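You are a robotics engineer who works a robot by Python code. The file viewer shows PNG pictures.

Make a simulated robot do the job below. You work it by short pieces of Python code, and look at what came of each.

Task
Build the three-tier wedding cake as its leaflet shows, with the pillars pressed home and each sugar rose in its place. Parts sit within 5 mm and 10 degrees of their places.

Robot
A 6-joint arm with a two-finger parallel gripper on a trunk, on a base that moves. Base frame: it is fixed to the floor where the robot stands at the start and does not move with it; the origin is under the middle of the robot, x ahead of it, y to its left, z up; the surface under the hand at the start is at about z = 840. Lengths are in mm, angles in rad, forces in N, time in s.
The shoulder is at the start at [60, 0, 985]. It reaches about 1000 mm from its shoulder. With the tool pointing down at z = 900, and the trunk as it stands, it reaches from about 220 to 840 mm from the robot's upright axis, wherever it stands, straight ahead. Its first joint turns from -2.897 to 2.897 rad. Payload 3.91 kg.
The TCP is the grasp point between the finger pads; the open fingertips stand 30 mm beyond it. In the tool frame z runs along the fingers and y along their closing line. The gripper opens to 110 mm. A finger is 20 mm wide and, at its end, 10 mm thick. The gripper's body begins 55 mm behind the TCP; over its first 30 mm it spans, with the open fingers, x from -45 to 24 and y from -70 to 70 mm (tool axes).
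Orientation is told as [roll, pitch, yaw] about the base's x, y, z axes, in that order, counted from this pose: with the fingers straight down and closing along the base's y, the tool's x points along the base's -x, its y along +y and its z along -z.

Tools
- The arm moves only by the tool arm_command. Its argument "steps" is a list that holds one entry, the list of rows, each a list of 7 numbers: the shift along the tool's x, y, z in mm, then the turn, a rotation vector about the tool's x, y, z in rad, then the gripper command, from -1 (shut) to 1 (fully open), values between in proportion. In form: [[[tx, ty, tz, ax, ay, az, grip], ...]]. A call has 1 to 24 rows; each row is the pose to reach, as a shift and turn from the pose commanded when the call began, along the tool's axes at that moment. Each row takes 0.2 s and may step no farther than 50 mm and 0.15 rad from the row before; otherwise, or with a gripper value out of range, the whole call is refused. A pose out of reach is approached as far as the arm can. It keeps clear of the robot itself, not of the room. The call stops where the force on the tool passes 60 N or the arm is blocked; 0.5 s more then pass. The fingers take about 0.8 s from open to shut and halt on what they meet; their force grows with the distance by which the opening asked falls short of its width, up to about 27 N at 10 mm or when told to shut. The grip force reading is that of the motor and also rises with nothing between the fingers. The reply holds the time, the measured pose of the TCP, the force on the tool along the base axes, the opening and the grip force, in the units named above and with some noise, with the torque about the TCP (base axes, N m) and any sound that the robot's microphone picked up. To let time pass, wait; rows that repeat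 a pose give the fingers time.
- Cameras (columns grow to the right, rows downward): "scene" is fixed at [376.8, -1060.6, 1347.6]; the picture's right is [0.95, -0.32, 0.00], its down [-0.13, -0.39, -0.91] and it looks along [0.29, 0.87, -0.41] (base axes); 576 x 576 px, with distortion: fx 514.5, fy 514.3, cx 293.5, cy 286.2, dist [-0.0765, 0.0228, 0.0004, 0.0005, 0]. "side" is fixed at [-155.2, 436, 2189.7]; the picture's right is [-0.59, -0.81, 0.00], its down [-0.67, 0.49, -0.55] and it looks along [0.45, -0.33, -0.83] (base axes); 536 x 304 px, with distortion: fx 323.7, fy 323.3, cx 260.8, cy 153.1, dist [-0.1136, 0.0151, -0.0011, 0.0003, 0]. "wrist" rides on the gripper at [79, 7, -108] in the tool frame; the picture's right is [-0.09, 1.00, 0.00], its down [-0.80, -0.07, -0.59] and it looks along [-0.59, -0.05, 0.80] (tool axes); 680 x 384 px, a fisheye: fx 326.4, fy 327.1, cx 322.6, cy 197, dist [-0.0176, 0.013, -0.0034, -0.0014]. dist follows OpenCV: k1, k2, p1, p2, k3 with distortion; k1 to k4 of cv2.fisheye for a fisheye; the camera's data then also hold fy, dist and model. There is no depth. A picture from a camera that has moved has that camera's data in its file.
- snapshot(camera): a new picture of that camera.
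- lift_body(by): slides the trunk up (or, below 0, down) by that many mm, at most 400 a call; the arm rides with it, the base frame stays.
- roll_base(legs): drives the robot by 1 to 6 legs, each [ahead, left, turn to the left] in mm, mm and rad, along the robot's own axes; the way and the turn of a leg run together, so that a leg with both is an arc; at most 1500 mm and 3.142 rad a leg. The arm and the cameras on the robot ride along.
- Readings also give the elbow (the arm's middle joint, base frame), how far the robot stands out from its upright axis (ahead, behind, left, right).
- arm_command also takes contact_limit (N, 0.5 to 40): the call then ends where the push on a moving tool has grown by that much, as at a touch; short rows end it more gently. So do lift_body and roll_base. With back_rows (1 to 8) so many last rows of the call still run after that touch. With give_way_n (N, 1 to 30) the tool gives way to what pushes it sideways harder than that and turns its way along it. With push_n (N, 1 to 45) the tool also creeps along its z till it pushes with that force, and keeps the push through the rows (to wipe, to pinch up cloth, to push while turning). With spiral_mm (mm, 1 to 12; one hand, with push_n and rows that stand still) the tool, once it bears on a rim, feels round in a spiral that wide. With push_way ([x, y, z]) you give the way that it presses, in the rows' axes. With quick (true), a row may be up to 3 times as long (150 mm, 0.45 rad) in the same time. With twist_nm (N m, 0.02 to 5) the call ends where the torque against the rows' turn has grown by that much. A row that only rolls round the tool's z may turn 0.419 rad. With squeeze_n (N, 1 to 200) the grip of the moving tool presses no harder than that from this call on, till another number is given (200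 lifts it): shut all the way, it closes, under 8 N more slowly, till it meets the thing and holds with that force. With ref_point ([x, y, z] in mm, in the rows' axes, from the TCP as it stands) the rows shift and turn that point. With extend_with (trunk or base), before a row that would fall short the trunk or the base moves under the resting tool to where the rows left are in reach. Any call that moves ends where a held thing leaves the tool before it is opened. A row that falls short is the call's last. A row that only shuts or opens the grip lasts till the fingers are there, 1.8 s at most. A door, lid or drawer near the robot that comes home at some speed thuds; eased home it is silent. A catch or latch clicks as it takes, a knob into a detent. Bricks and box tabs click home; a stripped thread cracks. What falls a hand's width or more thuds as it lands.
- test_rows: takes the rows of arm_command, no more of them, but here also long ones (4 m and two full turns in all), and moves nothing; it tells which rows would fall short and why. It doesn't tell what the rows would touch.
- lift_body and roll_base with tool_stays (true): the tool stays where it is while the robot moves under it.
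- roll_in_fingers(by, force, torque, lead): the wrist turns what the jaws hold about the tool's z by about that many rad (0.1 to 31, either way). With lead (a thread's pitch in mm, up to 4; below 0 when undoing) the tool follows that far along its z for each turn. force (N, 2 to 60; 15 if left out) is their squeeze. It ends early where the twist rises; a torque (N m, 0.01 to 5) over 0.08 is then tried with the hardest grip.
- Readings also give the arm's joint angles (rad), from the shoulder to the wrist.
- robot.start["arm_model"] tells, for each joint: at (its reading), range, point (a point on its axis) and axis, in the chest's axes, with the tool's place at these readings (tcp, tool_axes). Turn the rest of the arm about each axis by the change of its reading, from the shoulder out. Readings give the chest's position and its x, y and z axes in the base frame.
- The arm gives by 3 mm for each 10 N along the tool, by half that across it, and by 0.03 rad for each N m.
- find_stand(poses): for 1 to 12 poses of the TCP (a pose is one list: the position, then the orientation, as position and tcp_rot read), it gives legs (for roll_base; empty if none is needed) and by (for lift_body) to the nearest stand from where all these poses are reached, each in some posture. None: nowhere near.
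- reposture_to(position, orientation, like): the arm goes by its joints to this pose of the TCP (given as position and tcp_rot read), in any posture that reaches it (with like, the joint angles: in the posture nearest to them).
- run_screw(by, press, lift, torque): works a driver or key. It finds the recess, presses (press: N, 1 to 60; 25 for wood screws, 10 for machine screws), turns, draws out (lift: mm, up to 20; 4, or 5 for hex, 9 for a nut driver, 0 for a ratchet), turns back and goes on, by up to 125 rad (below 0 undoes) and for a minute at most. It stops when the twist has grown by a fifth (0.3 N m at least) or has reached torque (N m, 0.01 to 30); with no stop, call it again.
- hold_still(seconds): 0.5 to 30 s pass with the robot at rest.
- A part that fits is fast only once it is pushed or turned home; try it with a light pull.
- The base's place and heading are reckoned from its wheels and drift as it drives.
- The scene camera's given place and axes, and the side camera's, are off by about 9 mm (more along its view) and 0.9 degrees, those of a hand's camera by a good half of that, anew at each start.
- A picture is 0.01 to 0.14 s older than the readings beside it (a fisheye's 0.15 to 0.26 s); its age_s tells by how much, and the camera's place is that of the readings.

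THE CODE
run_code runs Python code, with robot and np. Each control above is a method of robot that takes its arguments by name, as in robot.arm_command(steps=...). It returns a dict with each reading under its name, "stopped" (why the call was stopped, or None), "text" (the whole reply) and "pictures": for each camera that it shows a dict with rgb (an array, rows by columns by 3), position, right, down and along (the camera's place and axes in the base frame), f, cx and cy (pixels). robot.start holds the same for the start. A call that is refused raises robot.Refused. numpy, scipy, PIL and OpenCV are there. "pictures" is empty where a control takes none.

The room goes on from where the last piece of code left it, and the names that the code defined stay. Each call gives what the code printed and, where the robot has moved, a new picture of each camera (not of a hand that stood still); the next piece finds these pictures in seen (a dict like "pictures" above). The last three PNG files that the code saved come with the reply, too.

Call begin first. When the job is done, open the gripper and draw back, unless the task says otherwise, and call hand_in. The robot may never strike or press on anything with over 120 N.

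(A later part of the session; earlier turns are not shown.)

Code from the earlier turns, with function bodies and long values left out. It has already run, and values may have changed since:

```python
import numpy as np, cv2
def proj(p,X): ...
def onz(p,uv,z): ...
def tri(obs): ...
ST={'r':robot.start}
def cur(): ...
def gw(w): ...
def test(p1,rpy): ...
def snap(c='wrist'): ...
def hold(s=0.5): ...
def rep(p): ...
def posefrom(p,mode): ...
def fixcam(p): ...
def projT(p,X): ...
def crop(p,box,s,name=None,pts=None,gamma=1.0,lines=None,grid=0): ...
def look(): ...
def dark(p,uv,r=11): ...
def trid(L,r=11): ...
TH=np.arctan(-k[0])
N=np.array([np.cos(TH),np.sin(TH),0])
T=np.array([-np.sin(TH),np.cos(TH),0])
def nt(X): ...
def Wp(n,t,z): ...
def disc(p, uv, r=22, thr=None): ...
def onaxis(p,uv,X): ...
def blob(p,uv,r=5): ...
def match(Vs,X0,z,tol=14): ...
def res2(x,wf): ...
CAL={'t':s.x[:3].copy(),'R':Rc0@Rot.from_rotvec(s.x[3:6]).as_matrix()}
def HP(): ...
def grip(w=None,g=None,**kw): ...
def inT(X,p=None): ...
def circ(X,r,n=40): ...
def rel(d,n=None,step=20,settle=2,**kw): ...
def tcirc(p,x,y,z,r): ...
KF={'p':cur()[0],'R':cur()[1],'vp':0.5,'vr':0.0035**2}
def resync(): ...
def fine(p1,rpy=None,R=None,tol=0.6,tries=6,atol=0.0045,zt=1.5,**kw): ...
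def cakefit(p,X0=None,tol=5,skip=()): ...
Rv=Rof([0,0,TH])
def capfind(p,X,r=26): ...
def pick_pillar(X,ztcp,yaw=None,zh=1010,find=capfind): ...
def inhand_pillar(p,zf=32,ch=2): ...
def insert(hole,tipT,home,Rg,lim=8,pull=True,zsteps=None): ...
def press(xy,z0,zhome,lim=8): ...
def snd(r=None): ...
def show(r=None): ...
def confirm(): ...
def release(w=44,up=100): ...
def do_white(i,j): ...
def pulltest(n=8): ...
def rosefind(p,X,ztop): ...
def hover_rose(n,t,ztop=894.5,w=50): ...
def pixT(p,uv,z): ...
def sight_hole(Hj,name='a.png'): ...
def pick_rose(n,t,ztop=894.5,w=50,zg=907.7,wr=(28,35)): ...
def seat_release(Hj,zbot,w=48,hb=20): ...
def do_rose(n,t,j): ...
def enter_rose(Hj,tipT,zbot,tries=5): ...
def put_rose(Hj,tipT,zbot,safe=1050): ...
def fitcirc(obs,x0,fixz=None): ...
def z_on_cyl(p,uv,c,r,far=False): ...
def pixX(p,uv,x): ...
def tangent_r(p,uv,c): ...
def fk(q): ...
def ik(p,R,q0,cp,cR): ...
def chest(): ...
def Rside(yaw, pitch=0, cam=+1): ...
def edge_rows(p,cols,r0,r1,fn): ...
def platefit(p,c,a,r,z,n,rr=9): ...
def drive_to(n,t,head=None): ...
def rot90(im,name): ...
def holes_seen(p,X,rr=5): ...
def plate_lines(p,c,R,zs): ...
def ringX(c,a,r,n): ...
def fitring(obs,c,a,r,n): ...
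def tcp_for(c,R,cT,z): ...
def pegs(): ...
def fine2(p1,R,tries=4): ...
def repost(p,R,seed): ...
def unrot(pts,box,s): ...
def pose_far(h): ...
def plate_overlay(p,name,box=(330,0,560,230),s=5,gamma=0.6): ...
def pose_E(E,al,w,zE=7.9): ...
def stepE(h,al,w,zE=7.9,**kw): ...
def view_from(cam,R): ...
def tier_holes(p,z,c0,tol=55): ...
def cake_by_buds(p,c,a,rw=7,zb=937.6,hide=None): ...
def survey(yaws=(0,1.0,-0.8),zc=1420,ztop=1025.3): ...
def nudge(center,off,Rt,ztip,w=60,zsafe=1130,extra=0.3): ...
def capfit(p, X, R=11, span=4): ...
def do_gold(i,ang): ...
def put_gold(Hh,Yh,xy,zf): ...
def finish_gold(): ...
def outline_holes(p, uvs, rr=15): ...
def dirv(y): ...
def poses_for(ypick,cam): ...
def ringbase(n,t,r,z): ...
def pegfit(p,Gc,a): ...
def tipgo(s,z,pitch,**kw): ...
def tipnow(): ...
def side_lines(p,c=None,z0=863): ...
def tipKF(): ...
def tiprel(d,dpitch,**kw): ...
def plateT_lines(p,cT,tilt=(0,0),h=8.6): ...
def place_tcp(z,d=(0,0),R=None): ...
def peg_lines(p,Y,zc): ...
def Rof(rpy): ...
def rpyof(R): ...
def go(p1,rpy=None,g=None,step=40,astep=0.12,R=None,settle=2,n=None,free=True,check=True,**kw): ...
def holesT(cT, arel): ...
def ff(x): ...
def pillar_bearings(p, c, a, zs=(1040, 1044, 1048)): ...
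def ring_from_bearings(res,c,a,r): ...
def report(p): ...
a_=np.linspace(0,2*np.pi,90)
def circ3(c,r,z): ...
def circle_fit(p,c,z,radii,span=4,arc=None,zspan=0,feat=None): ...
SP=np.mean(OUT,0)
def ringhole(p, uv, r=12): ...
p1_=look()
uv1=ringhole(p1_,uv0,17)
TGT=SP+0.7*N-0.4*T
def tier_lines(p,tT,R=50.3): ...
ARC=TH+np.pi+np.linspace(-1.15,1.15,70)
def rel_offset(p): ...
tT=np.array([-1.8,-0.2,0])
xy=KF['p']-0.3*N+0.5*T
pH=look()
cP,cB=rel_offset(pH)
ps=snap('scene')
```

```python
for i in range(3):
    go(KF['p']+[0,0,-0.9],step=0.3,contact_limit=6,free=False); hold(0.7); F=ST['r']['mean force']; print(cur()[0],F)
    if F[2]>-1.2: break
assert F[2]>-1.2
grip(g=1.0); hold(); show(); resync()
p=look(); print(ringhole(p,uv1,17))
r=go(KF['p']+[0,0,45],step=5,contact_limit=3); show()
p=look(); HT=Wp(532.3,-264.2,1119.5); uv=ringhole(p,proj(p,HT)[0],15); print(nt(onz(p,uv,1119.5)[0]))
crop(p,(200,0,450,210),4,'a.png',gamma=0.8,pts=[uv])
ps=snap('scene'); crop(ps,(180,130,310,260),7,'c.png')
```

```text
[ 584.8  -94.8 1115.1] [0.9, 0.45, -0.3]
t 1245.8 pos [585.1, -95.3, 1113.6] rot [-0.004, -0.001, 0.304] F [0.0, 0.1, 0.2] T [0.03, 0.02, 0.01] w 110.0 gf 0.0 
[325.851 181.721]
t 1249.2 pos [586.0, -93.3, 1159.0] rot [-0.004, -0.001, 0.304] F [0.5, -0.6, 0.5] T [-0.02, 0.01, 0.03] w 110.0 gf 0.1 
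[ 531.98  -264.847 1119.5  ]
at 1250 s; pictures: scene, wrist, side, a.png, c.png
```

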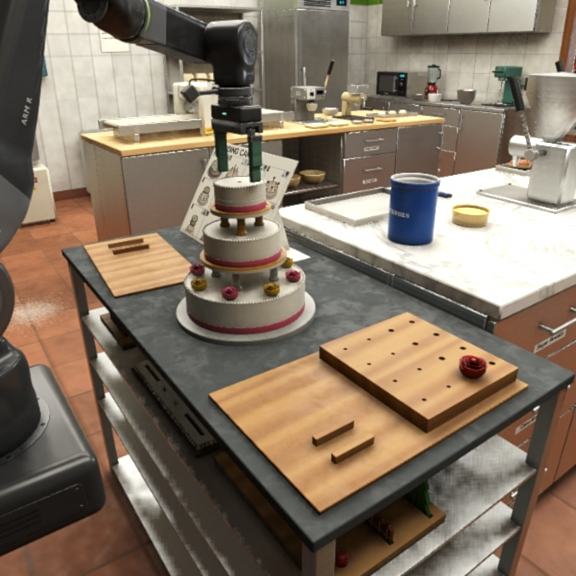

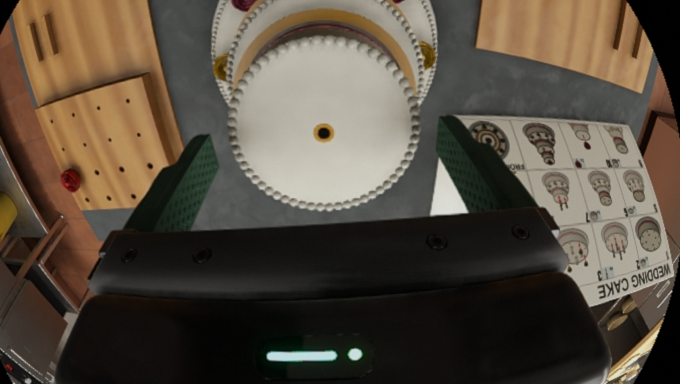

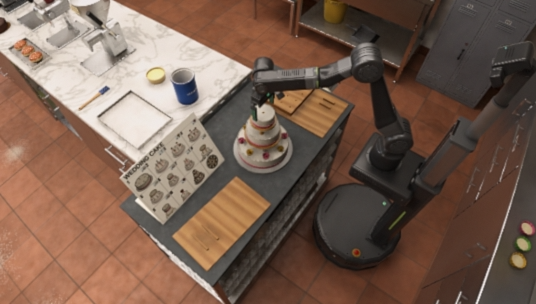

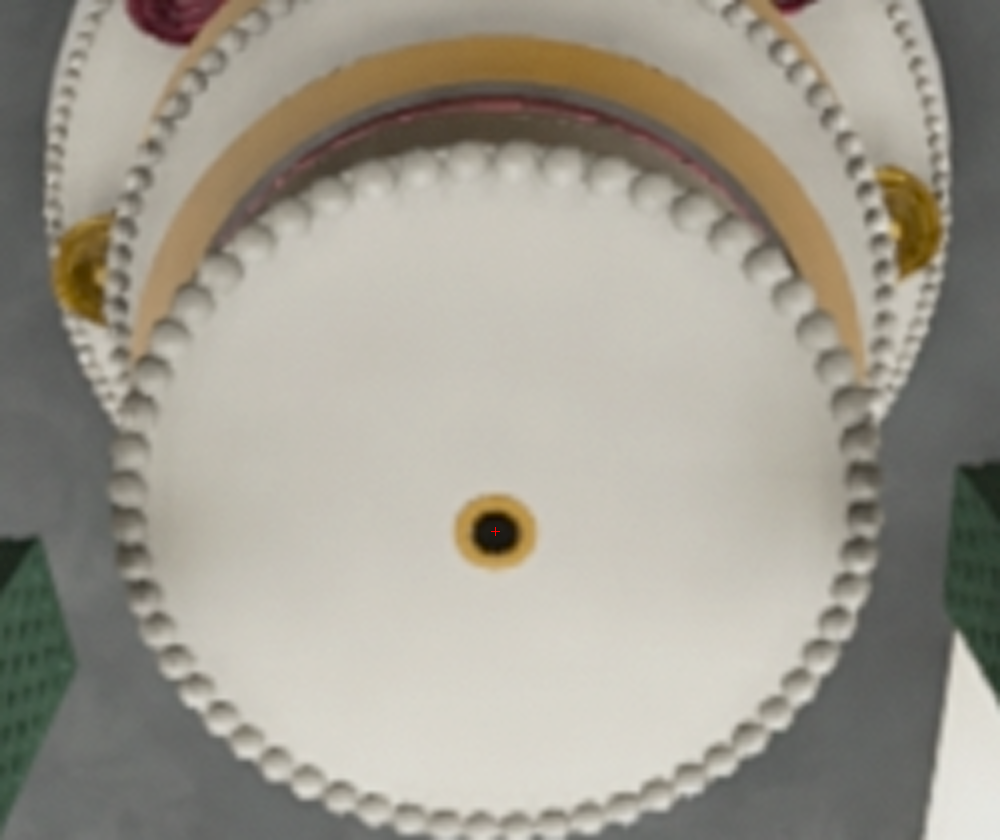

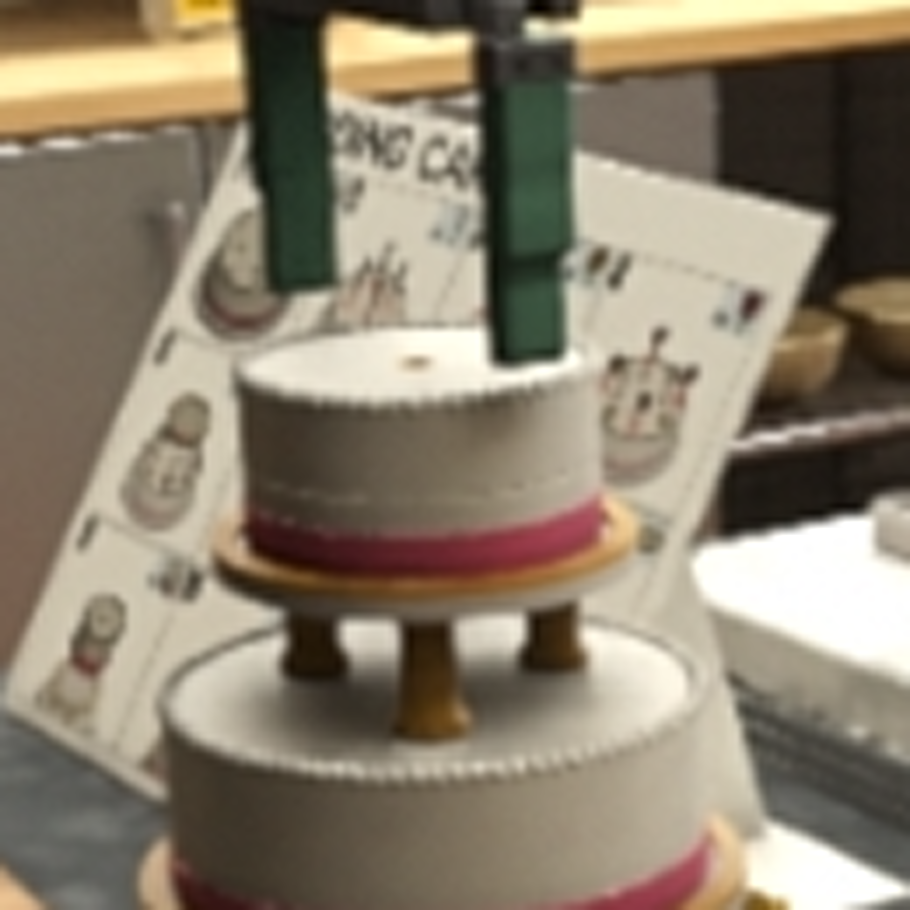

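```python
obs=[(p,uv)]
for d in ([532,-264,1200],[532,-310,1190],[532,-220,1190],[560,-264,1180],[510,-264,1175]):
    go(Wp(*d),R=Rv); p=look(); uv=ringhole(p,proj(p,HT)[0],13); obs.append((p,uv)); print(nt(onz(p,uv,1119)[0]))
Xh,res=tri(obs); print(nt(Xh),res)
HT=np.mean([onz(p,uv,1119)[0] for p,uv in obs],0); print(nt(HT))
go(Wp(532,-300,1220),R=Rv); go(Wp(640,-700,1200),R=Rv,g=gw(64)); go(Wp(660,-731,1020),R=Rv); fine(Wp(668,-731,965),R=Rv,tries=1)
pR=look(); RX=Wp(672,-731,902)
crop(pR,(240,40,410,200),6,'a.png',pts=proj(pR,RX),lines=[proj(pR,circ3(RX,22,893))],grid=20,gamma=0.7)
```

```text
[ 532.084 -264.376 1119.   ]
[ 530.493 -264.593 1119.   ]
[ 531.19  -265.242 1119.   ]
[ 531.139 -264.903 1119.   ]
[ 531.165 -264.493 1119.   ]
[ 530.822 -264.69  1120.379] [array([ 0.1, -1.3]), array([-0.7, -1.1]), array([0.3, 1.3]), array([0.3, 0.2]), array([0.3, 0. ]), array([-0.3,  0.7])]
[ 531.382 -264.746 1119.   ]
at 1266 s; pictures: scene, wrist, side, a.png
```

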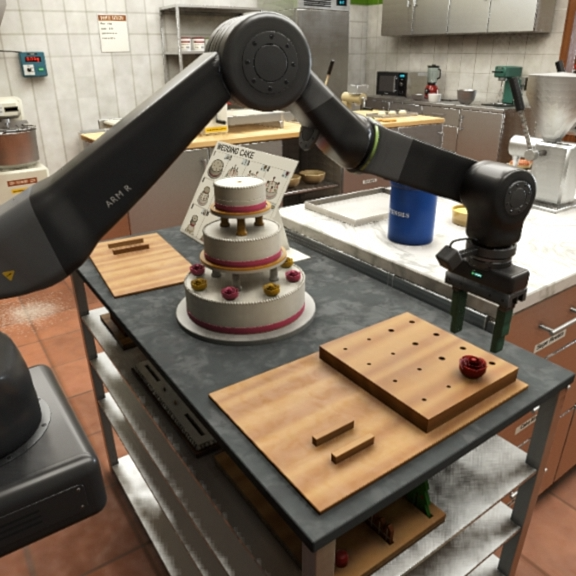

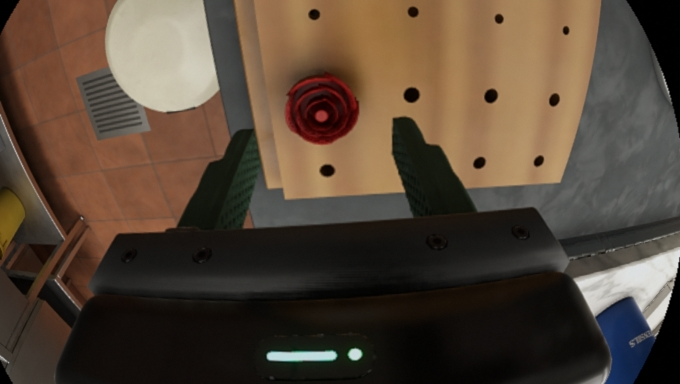

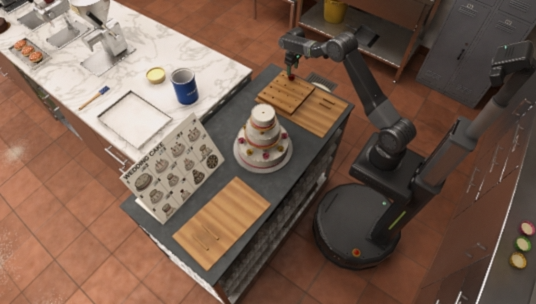

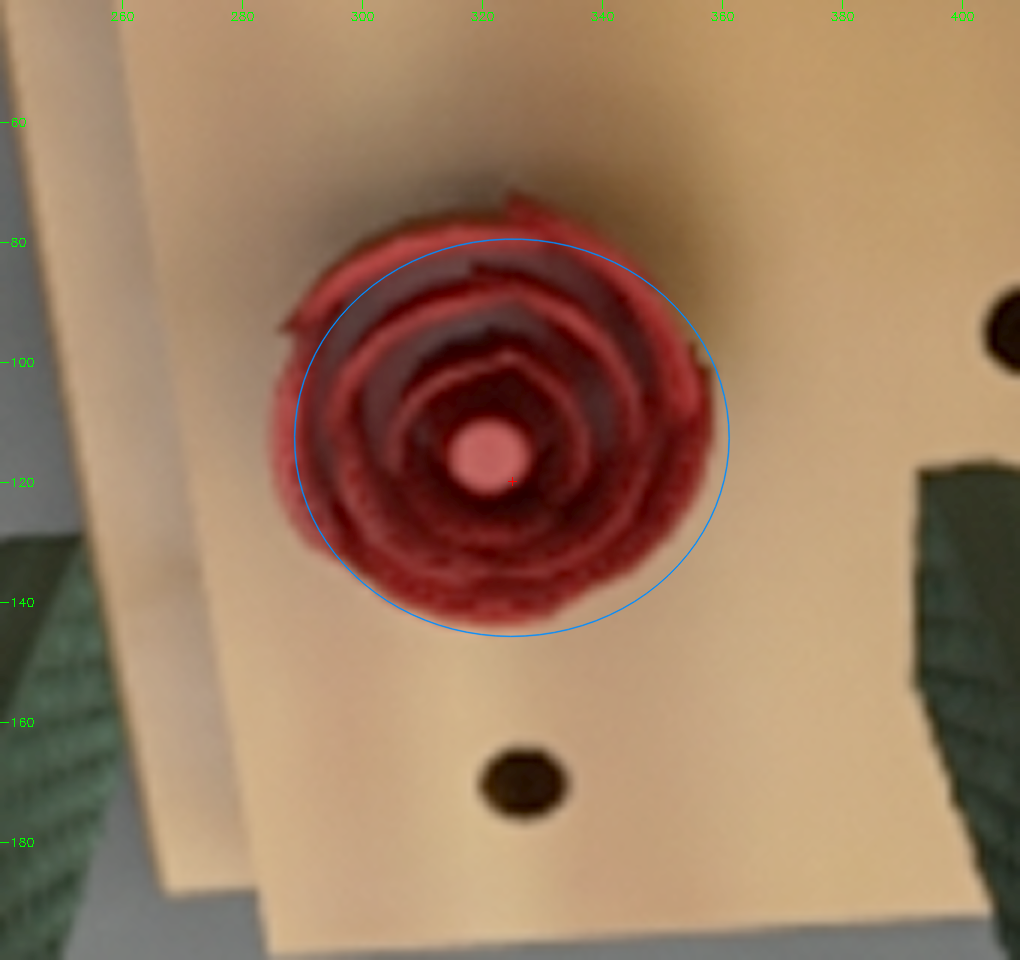

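```python
def darkhole(p,uv,r=11):
    for _ in range(2):
        x,y=int(round(uv[0])),int(round(uv[1])); y0=max(y-r,0); sub=p['rgb'][y0:y+r+1,x-r:x+r+1,0].astype(float)
        yy,xx=np.mgrid[y0:y0+sub.shape[0],x-r:x+r+1]; bg=np.percentile(sub,80); w=np.clip((bg*0.8-sub)/(bg*0.45),0,1)
        uv=np.array([(w*xx).sum(),(w*yy).sum()])/w.sum()
    return uv
ub=blob(pR,blob(pR,(321,116),9),9); uh=darkhole(pR,(411,95)); ob=[(pR,ub)]; oh=[(pR,uh)]
RX=onz(pR,ub,902)[0]; RH=onz(pR,uh,874.5)[0]; print(nt(RX),nt(RH))
grip(g=1.0)
for d in ([668,-680,975],[668,-745,975],[630,-715,980],[690,-715,965],[669,-720,945]):
    go(Wp(*d),R=Rv); p=look(); ub=blob(p,blob(p,proj(p,RX)[0],9),9); uh=darkhole(p,proj(p,RH)[0],12); ob.append((p,ub)); oh.append((p,uh)); print(nt(onz(p,ub,902)[0]),nt(onz(p,uh,874.5)[0]))
Xb,res=tri(ob); print(nt(Xb),res); Xr,res=tri(oh); print(nt(Xr),res)
```

```text
[ 669.215 -733.078  902.   ] [ 669.197 -673.144  874.5  ]
[ 670.538 -732.221  902.   ] [ 670.752 -672.143  874.5  ]
[ 670.901 -732.078  902.   ] [ 670.954 -672.183  874.5  ]
[ 670.56 -733.12  902.  ] [ 670.462 -673.121  874.5  ]
[ 670.604 -731.46   902.   ] [ 670.874 -671.313  874.5  ]
[ 670.461 -732.069  902.   ] [ 670.496 -671.955  874.5  ]
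[ 670.684 -732.418  901.28 ] [array([1.4, 1.7]), array([-0. , -0.2]), array([-0.7, -0.7]), array([ 1.1, -0.5]), array([-1.5, -0.1]), array([-0.5, -0.2])]
[ 670.857 -672.098  873.441] [array([1.1, 1.7]), array([ 0. , -0.4]), array([-0.3, -0.6]), array([ 1.1, -0.2]), array([-1.5, -0.4]), array([-0.6, -0.1])]
at 1274 s; pictures: scene, wrist, side
```

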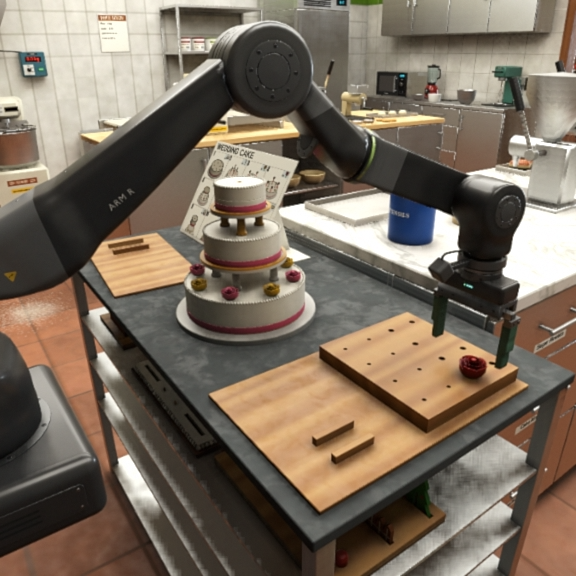

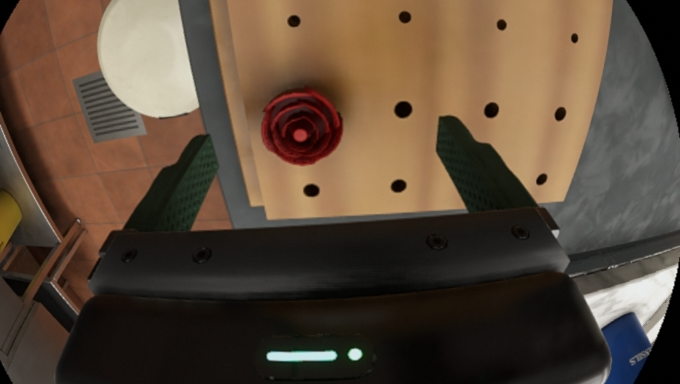

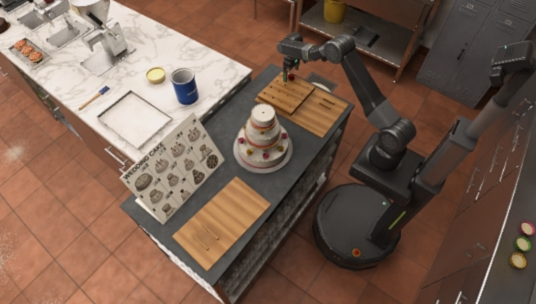

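```python
RX=Wp(670.6,-732.2,902)
go([RX[0],RX[1],945],R=Rv,g=gw(62))
print(fine([RX[0],RX[1],917],R=Rv,step=10,tol=0.9,tries=2))
p=look(); c=blob(p,blob(p,proj(p,RX)[0],11),11); Y2=onz(p,c,902)[0]; d=(Y2-p['tcp'])[:2]; print(d,nt(Y2))
r=go([KF['p'][0]+0.5*d[0],KF['p'][1]+0.5*d[1],907.7],step=2,contact_limit=3); show()
zc=0.5*(KF['p'][2]+cur()[0][2])
grip(g=-1,squeeze_n=7); hold(); show(); print(ST['r']['mean force'])
assert 36<ST['r']['gripper_width']<48
pr0=look(); c0=blob(pr0,blob(pr0,projT(pr0,[0,0,zc-902])[0],12),12)
go(KF['p']+[0,0,15],step=3,free=False); show()
go(KF['p']+[0,0,45],step=8,free=False); resync(); show()
pr1=look(); c1=blob(pr1,c0,12); bT=pixT(pr1,c1,zc-902)[0]; print('bud',c0,c1,bT,zc)
crop(pr1,(240,60,410,220),6,'a.png',pts=[c1],gamma=0.7)
ps=snap('scene'); crop(ps,(430,290,530,400),8,'c.png',gamma=0.8)
```

```text
[ 1.633 -0.762  0.3  ]
[-1.12   0.472] [ 671.003 -732.63   902.   ]
t 1280.4 pos [858.1, -498.8, 907.9] rot [0.006, 0.0, 0.306] F [-0.3, -1.2, -0.8] T [0.02, 0.02, 0.03] w 61.9 gf 0.1 
t 1282.9 pos [858.1, -498.9, 909.0] rot [0.006, 0.0, 0.306] F [-0.5, 0.2, 0.9] T [0.04, 0.02, -0.01] w 42.7 gf 5.1 
[-0.18, 0.28, 0.41]
t 1285.1 pos [859.7, -498.3, 923.0] rot [0.006, 0.0, 0.306] F [0.1, 1.1, 0.6] T [-0.02, -0.01, -0.04] w 42.7 gf 4.9 
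t 1286.8 pos [857.9, -499.4, 969.0] rot [0.006, 0.0, 0.306] F [0.5, -0.1, 0.3] T [0.0, 0.01, -0.01] w 42.7 gf 5.3 
bud [324.563 167.206] [324.668 167.244] [-0.53  -0.065  5.822] 907.8217185934549
at 1287 s; pictures: scene, wrist, side, a.png, c.png
```

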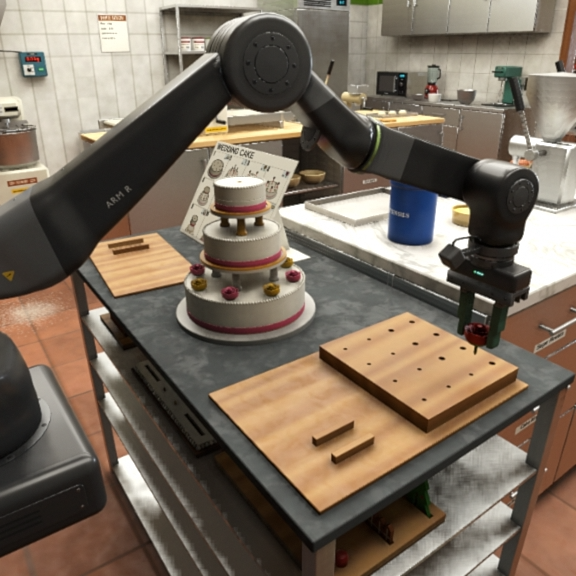

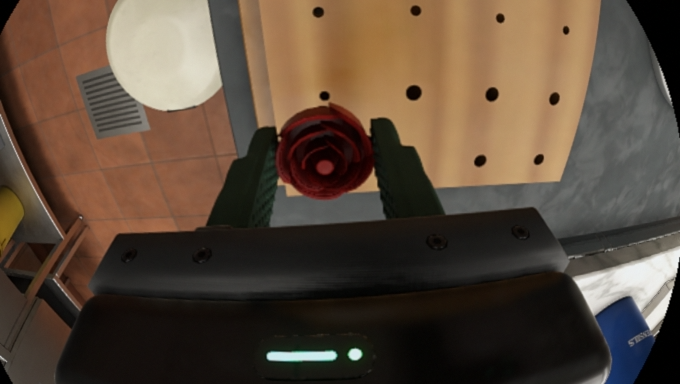

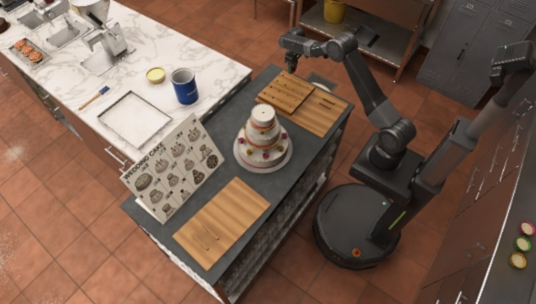

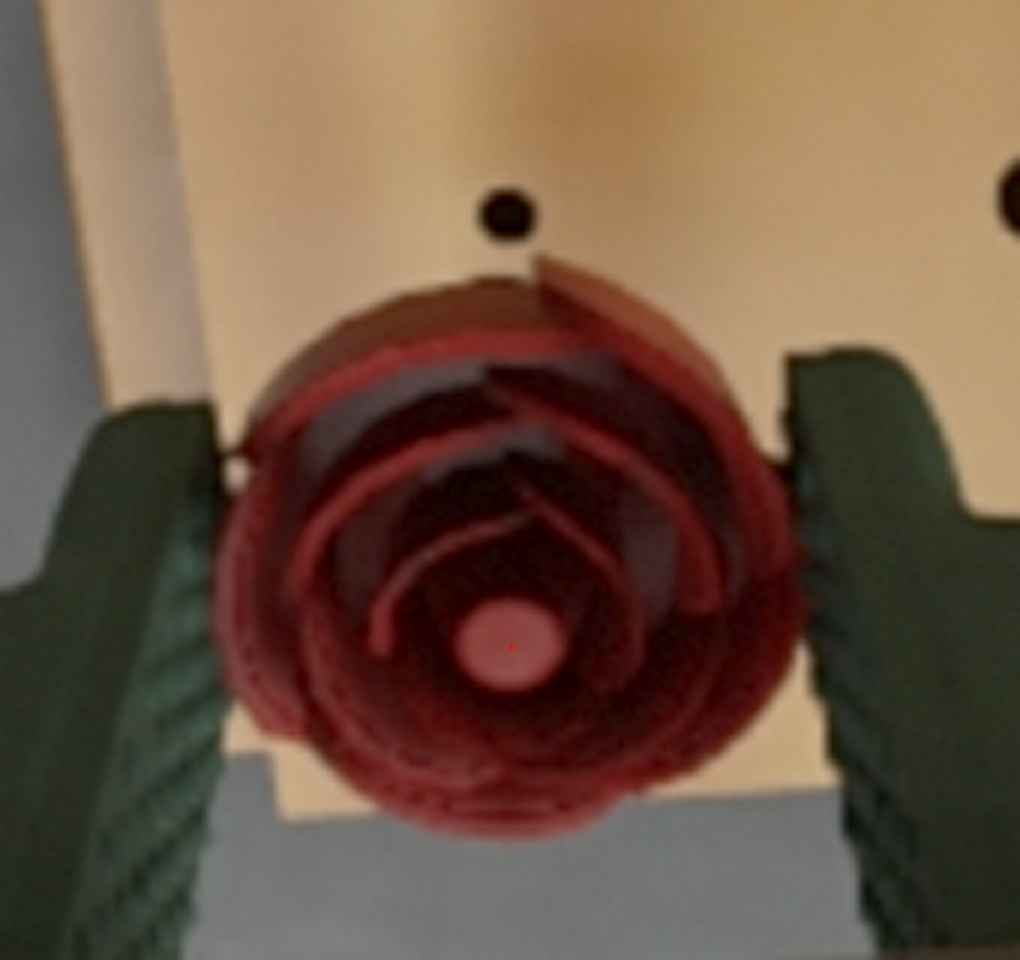

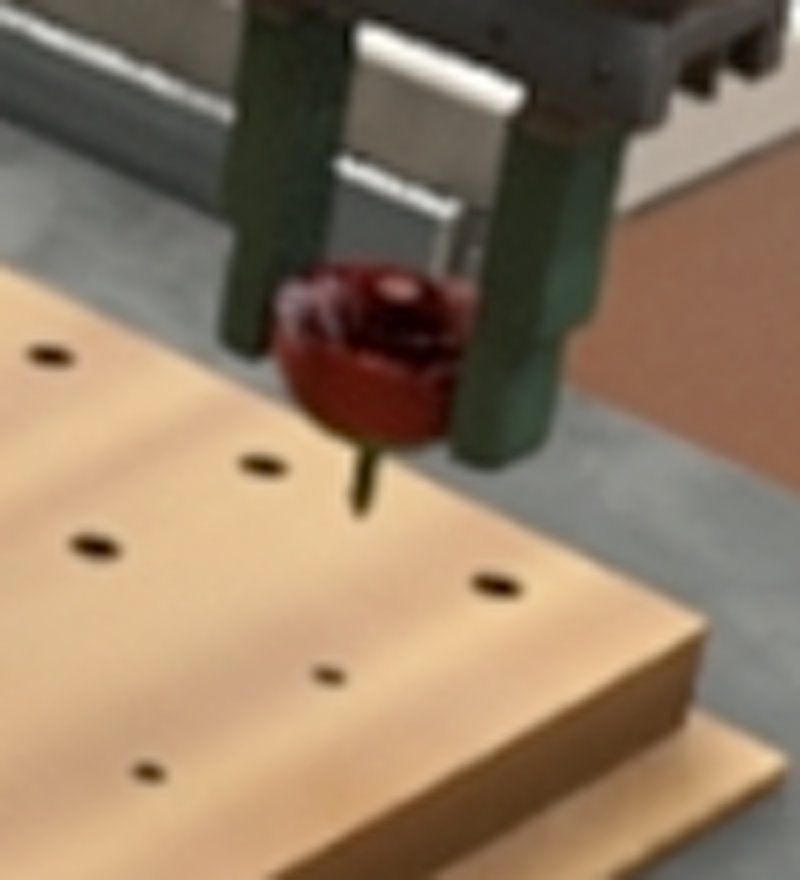

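```python
uvr=darkhole(pr1,(324.5,96),7); print('rack hole',nt(onz(pr1,uvr,874.2)[0]),pixT(pr1,uvr,pr1['tcp'][2]-874.2))
ZB=zc-874.2; tipT=np.array([bT[0],bT[1],ZB+26]); print(ZB,tipT)
HT[2]=1119.3; tgt=HT-Rv@tipT
go([KF['p'][0],KF['p'][1],1100],step=30)
go(Wp(600,-600,1250),R=Rv,step=30)
go([tgt[0],tgt[1],1250],R=Rv,step=30)
EST=[]
for dz in (52,48,46):
    go(tgt+[0,0,dz],R=Rv,step=10); p=look(); uv=darkhole(p,proj(p,HT)[0],7)
    Ym=onz(p,uv,HT[2])[0]; q=dict(p); q['tcp']=KF['p'].copy(); q['R']=KF['R'].copy(); fixcam(q); Yk=onz(q,uv,HT[2])[0]
    print(uv,(Ym-HT).round(2),(Yk-HT).round(2),blob(p,c1,12)); EST+= [0.65*Ym+0.35*Yk]
HT2=np.mean(EST,0); print(nt(HT2))
crop(p,(240,40,410,200),6,'a.png',pts=[uv],gamma=0.8)
```

```text
rack hole [ 669.619 -732.036  874.2  ] [[-0.165  0.35  94.7  ]]
33.62171859345483 [-0.53  -0.065 59.622]
[325.13   90.695] [1.26 0.33 0.  ] [1.31 0.84 0.  ] [324.377 167.361]
[324.445  92.393] [-0.08 -0.14  0.  ] [0.95 0.51 0.  ] [324.365 167.346]
[324.658  91.109] [ 1.03 -0.41  0.  ] [0.2  0.35 0.  ] [324.474 167.538]
[ 532.158 -264.83  1119.3  ]
at 1299 s; pictures: scene, wrist, side, a.png
```

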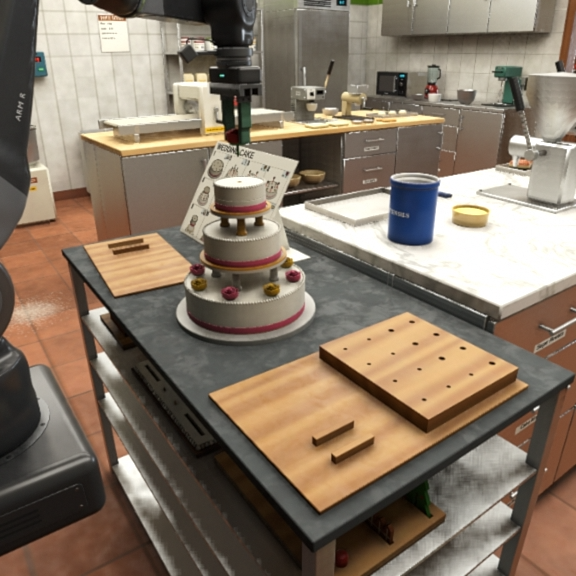

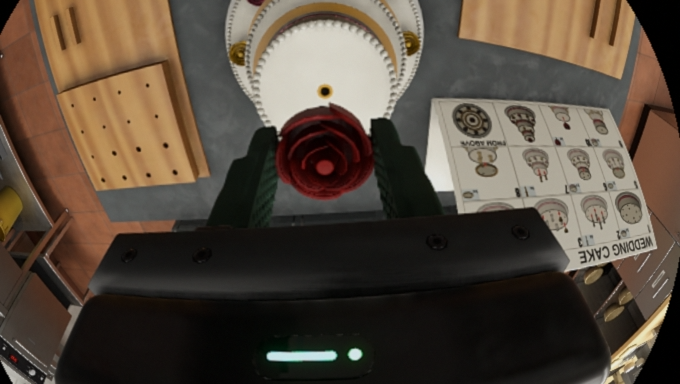

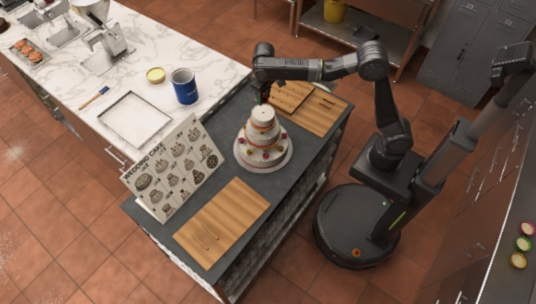

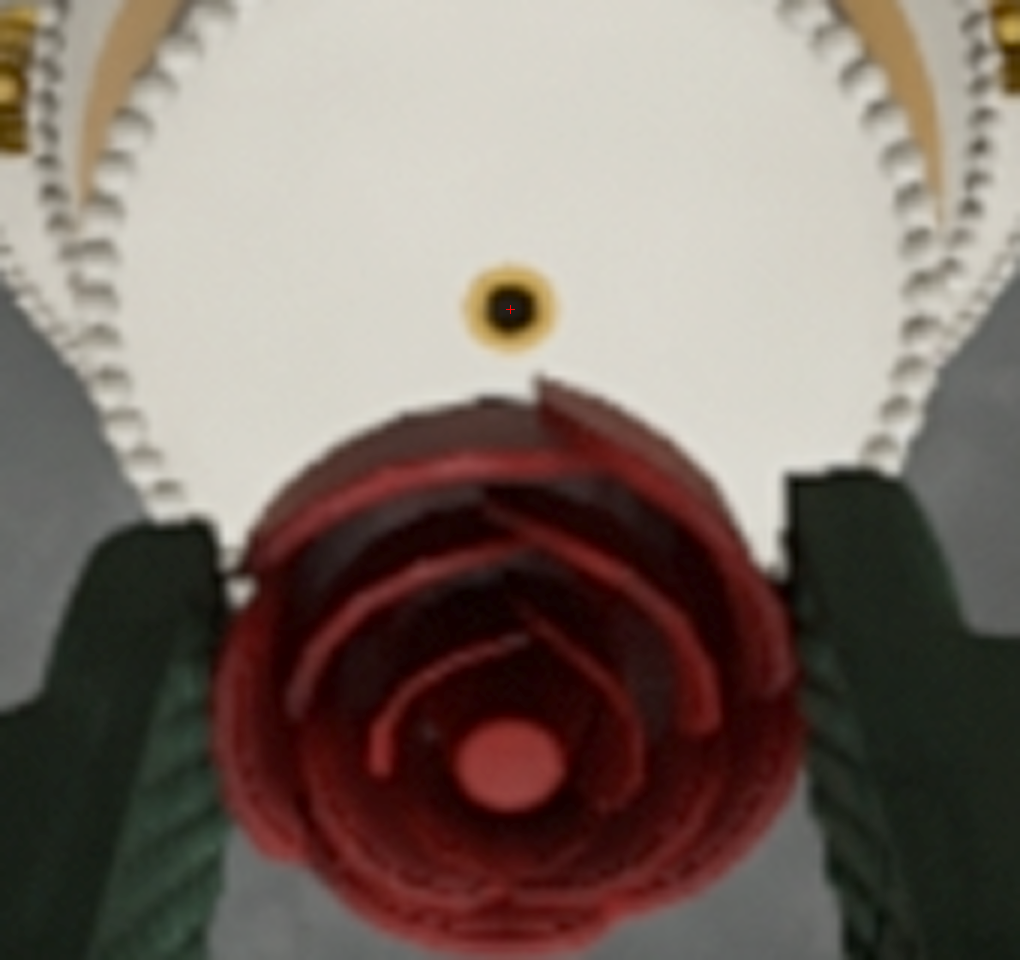

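```python
tgt=HT2-KF['R']@tipT
go(tgt+[0,0,9],step=10); go(tgt+[0,0,6]); print(cur()[0]-tgt)
ps=snap('scene'); crop(ps,(200,130,280,210),10,'b.png',gamma=0.8)
r=go(tgt+[0,0,-12],step=1.5,contact_limit=2.5,free=False); show(); snd(); print('off',cur()[0]-tgt, r.get('mean force'))
p=look(); print(blob(p,c1,12))
ps=snap('scene'); crop(ps,(200,130,280,210),10,'c.png',gamma=0.8)
```

```text
[-1.312 -1.12   7.879]
t 1303.9 pos [584.3, -94.4, 1167.5] rot [-0.002, -0.005, 0.302] F [0.4, 0.0, 0.4] T [-0.01, -0.04, 0.0] w 42.7 gf 5.4 
    {'mean force': [0.12, -0.26, -0.29]}
off [ -2.112  -0.62  -11.421] [0.12, -0.26, -0.29]
[324.212 167.287]
at 1304 s; pictures: scene, wrist, side, b.png, c.png
```

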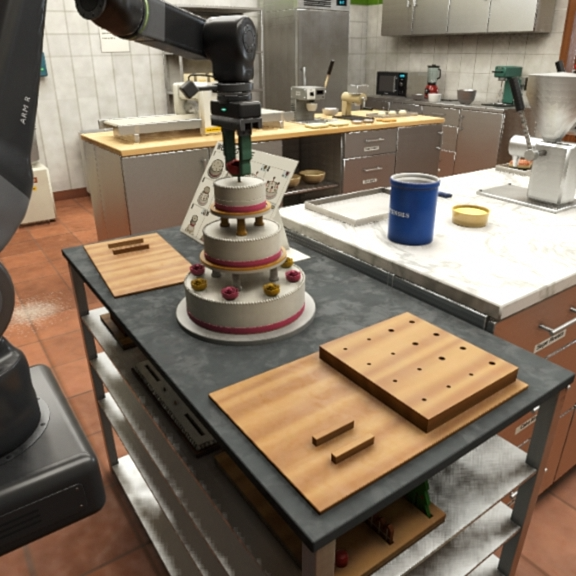

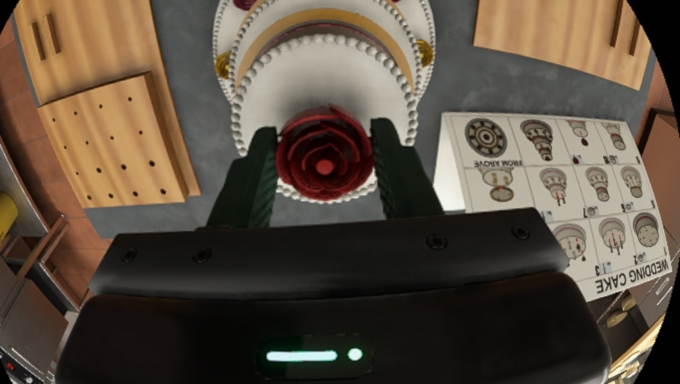

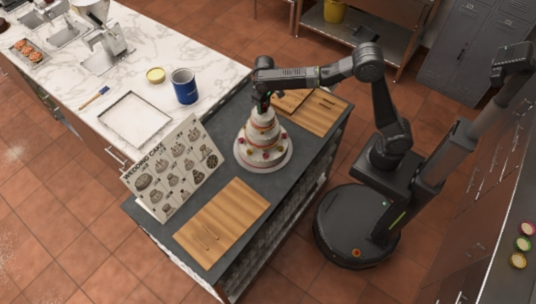

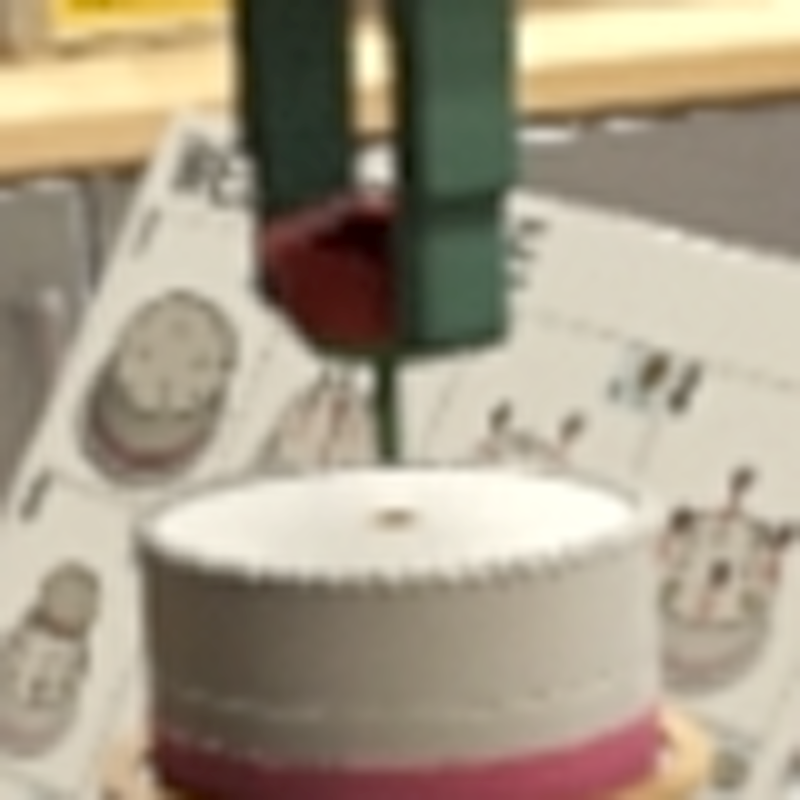

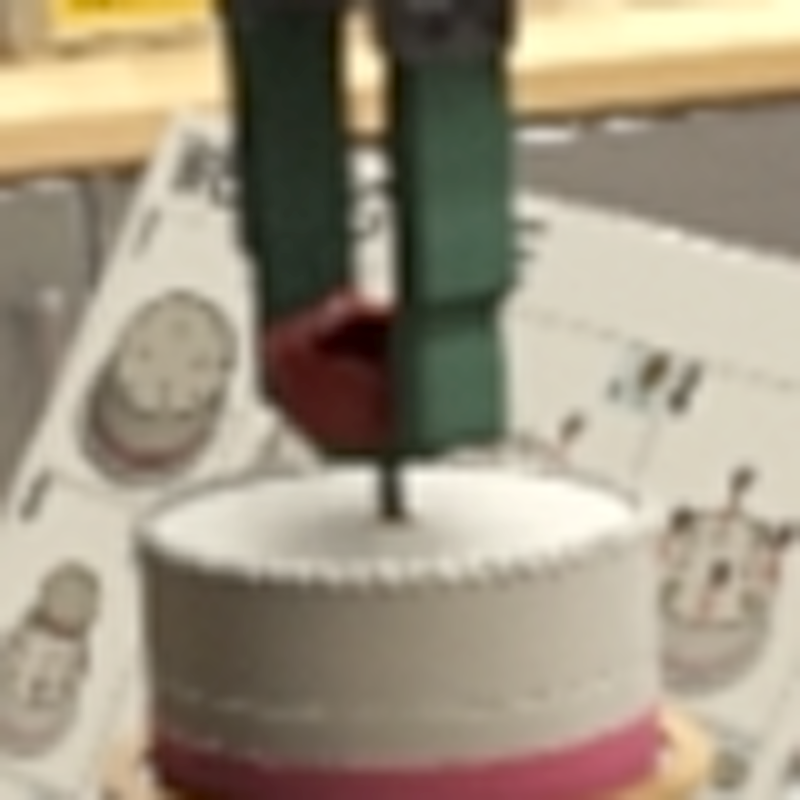

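```python
r=go([KF['p'][0]+0.4,KF['p'][1],HT2[2]+ZB-3.5],step=1.0,contact_limit=3,free=False); show(); snd(); hold(); F=ST['r']['mean force']
dz=cur()[0][2]-HT2[2]-ZB; print('depth error',dz,F)
p=look(); print(blob(p,c1,12))
ps=snap('scene'); crop(ps,(200,130,280,210),10,'b.png',gamma=0.8)
assert dz<2.0
grip(62); resync(); go(KF['p']+[0,0,15],step=5); go(KF['p']+[0,0,50],step=15); grip(g=1.0)
p=look(); c=blob(p,blob(p,proj(p,HT2+[0,0,27.6])[0],10),10); print('bud - hole',onz(p,c,HT2[2]+27.6)[0]-HT2)
crop(p,(200,0,450,210),4,'a.png',gamma=0.8,pts=[c])
ps=snap('scene'); crop(ps,(200,130,280,210),10,'c.png',gamma=0.8)
```

```text
STOPPED stopped in row 16: the force on the tool changed by as much as was asked; the commanded pose now lies on the row's line, as far along as the tool got
t 1308.1 pos [586.0, -92.5, 1153.8] rot [0.0, -0.003, 0.302] F [-0.4, -0.3, 0.0] T [-0.04, 0.0, 0.02] w 42.7 gf 4.9 STOP
depth error 0.8782814065451703 [0.1, -0.06, -0.17]
[324.39  167.207]
bud - hole [-0.     0.833 27.6  ]
at 1315 s; pictures: scene, wrist, side, b.png, a.png, c.png
```

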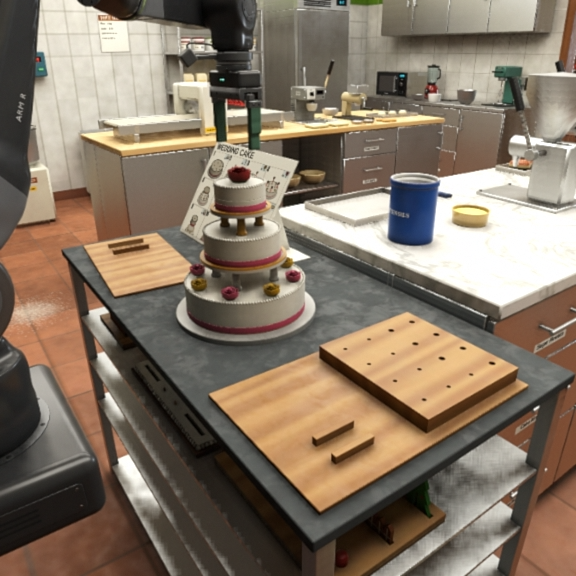

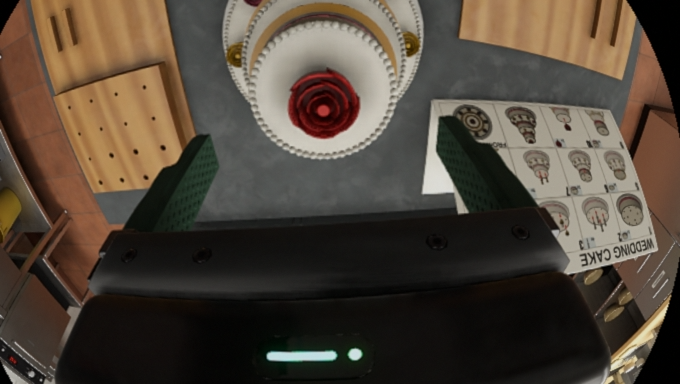

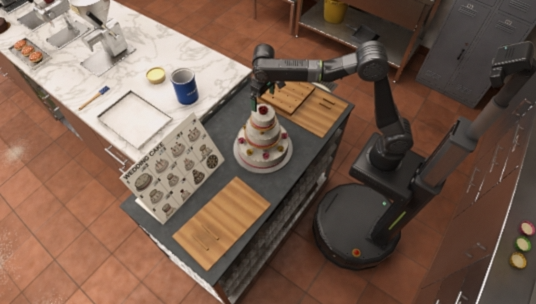

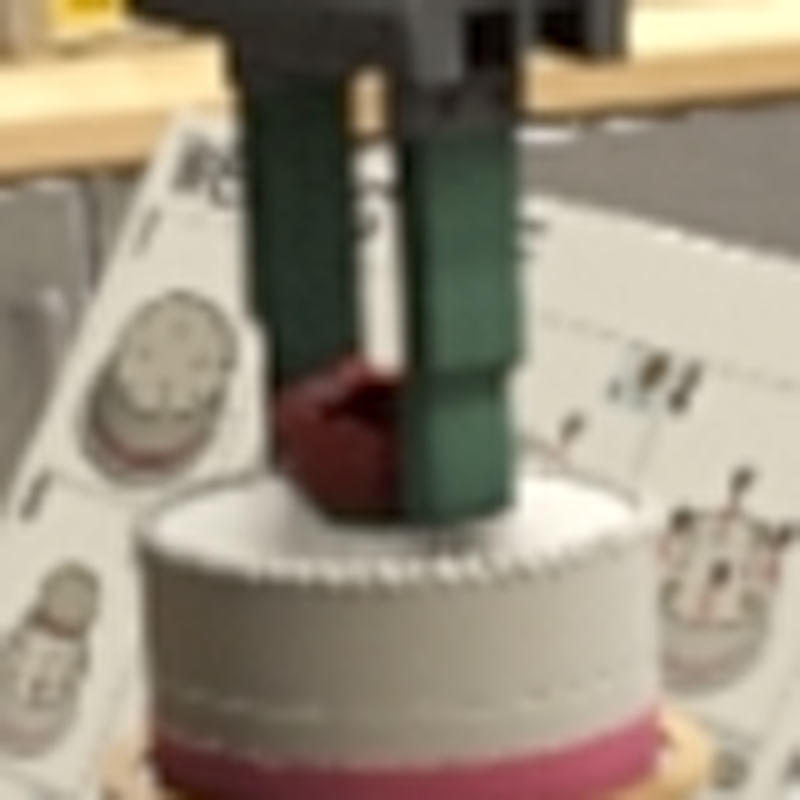

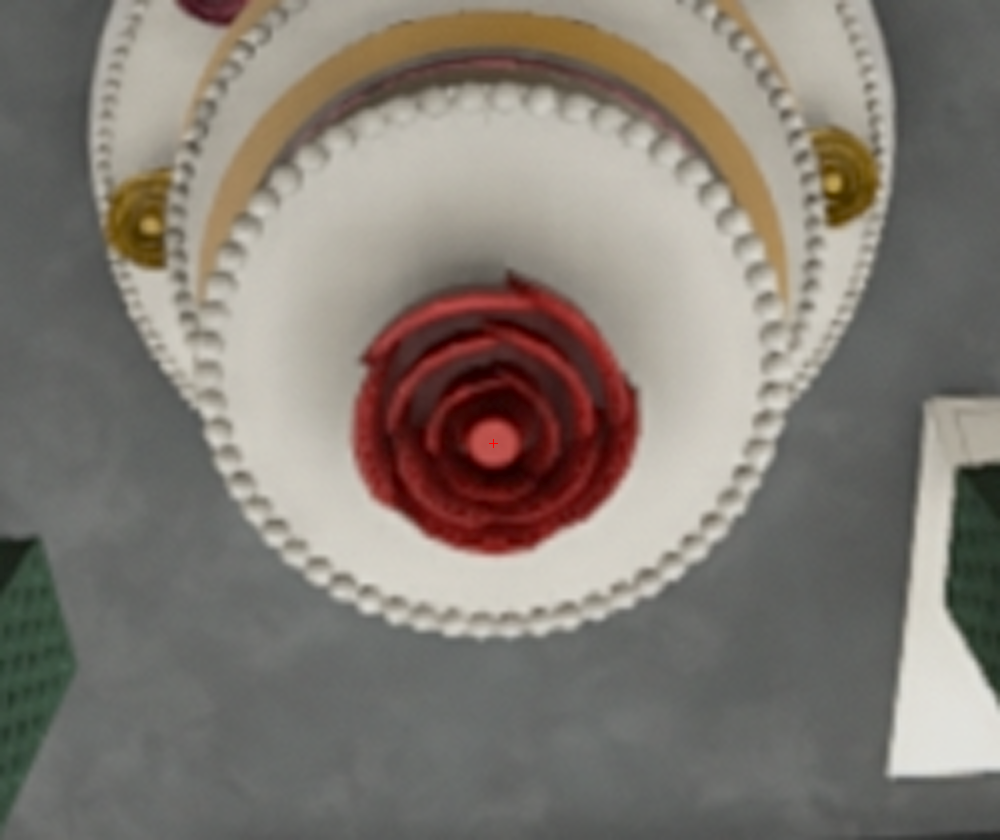

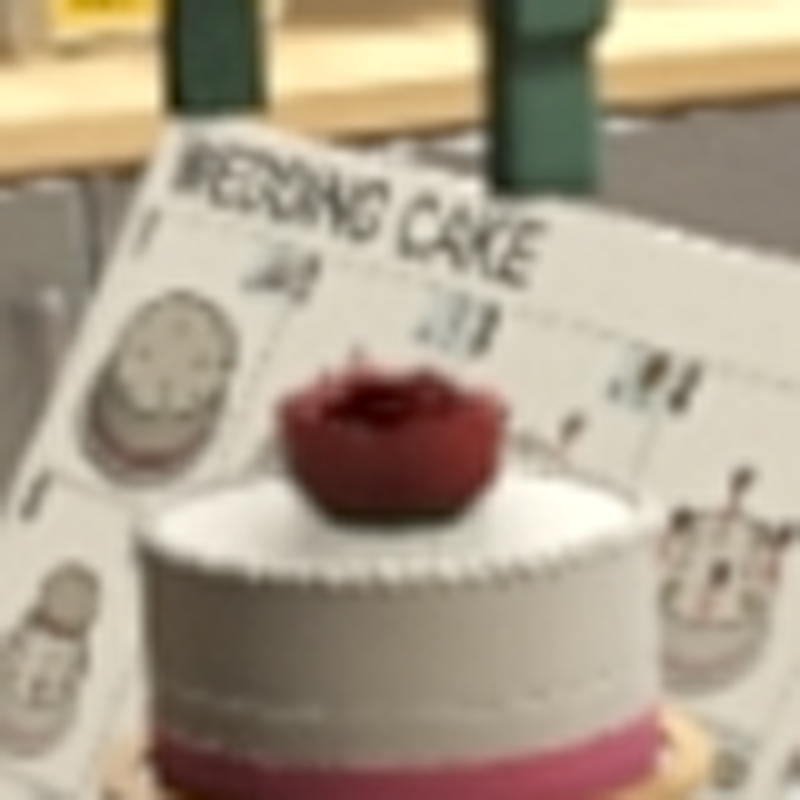

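```python
go(Wp(532,-264,1290),R=Rv,step=25)
AX=Wp(532.5,-264.7,0); SURV=[]
for yaw in (TH-0.8,TH-1.3):
    R=Rof([0,0.3,yaw]); cam=np.array([AX[0],AX[1],1420.]); print(nt(cam-R@CAL['t']),test(cam-R@CAL['t'],rpyof(R)))
    p=view_from(cam,R); SURV.append(p); show()
    crop(p,(200,0,450,215),4,'a.png' if len(SURV)==1 else 'b.png',gamma=0.8)
```

```text
[ 553.794 -293.849 1293.363] every row is in reach
t 1318.3 pos [616.4, -114.4, 1294.5] rot [-0.003, 0.297, -0.501] F [0.9, -0.6, 0.2] T [-0.01, 0.0, 0.02] w 109.9 gf 0.0 
[ 537.213 -300.49  1293.363] every row is in reach
t 1320.5 pos [600.7, -127.6, 1291.1] rot [0.002, 0.304, -0.99] F [-0.4, 0.2, -0.1] T [-0.02, 0.01, -0.01] w 109.9 gf 0.0
at 1321 s; pictures: scene, wrist, side, a.png, b.png
```

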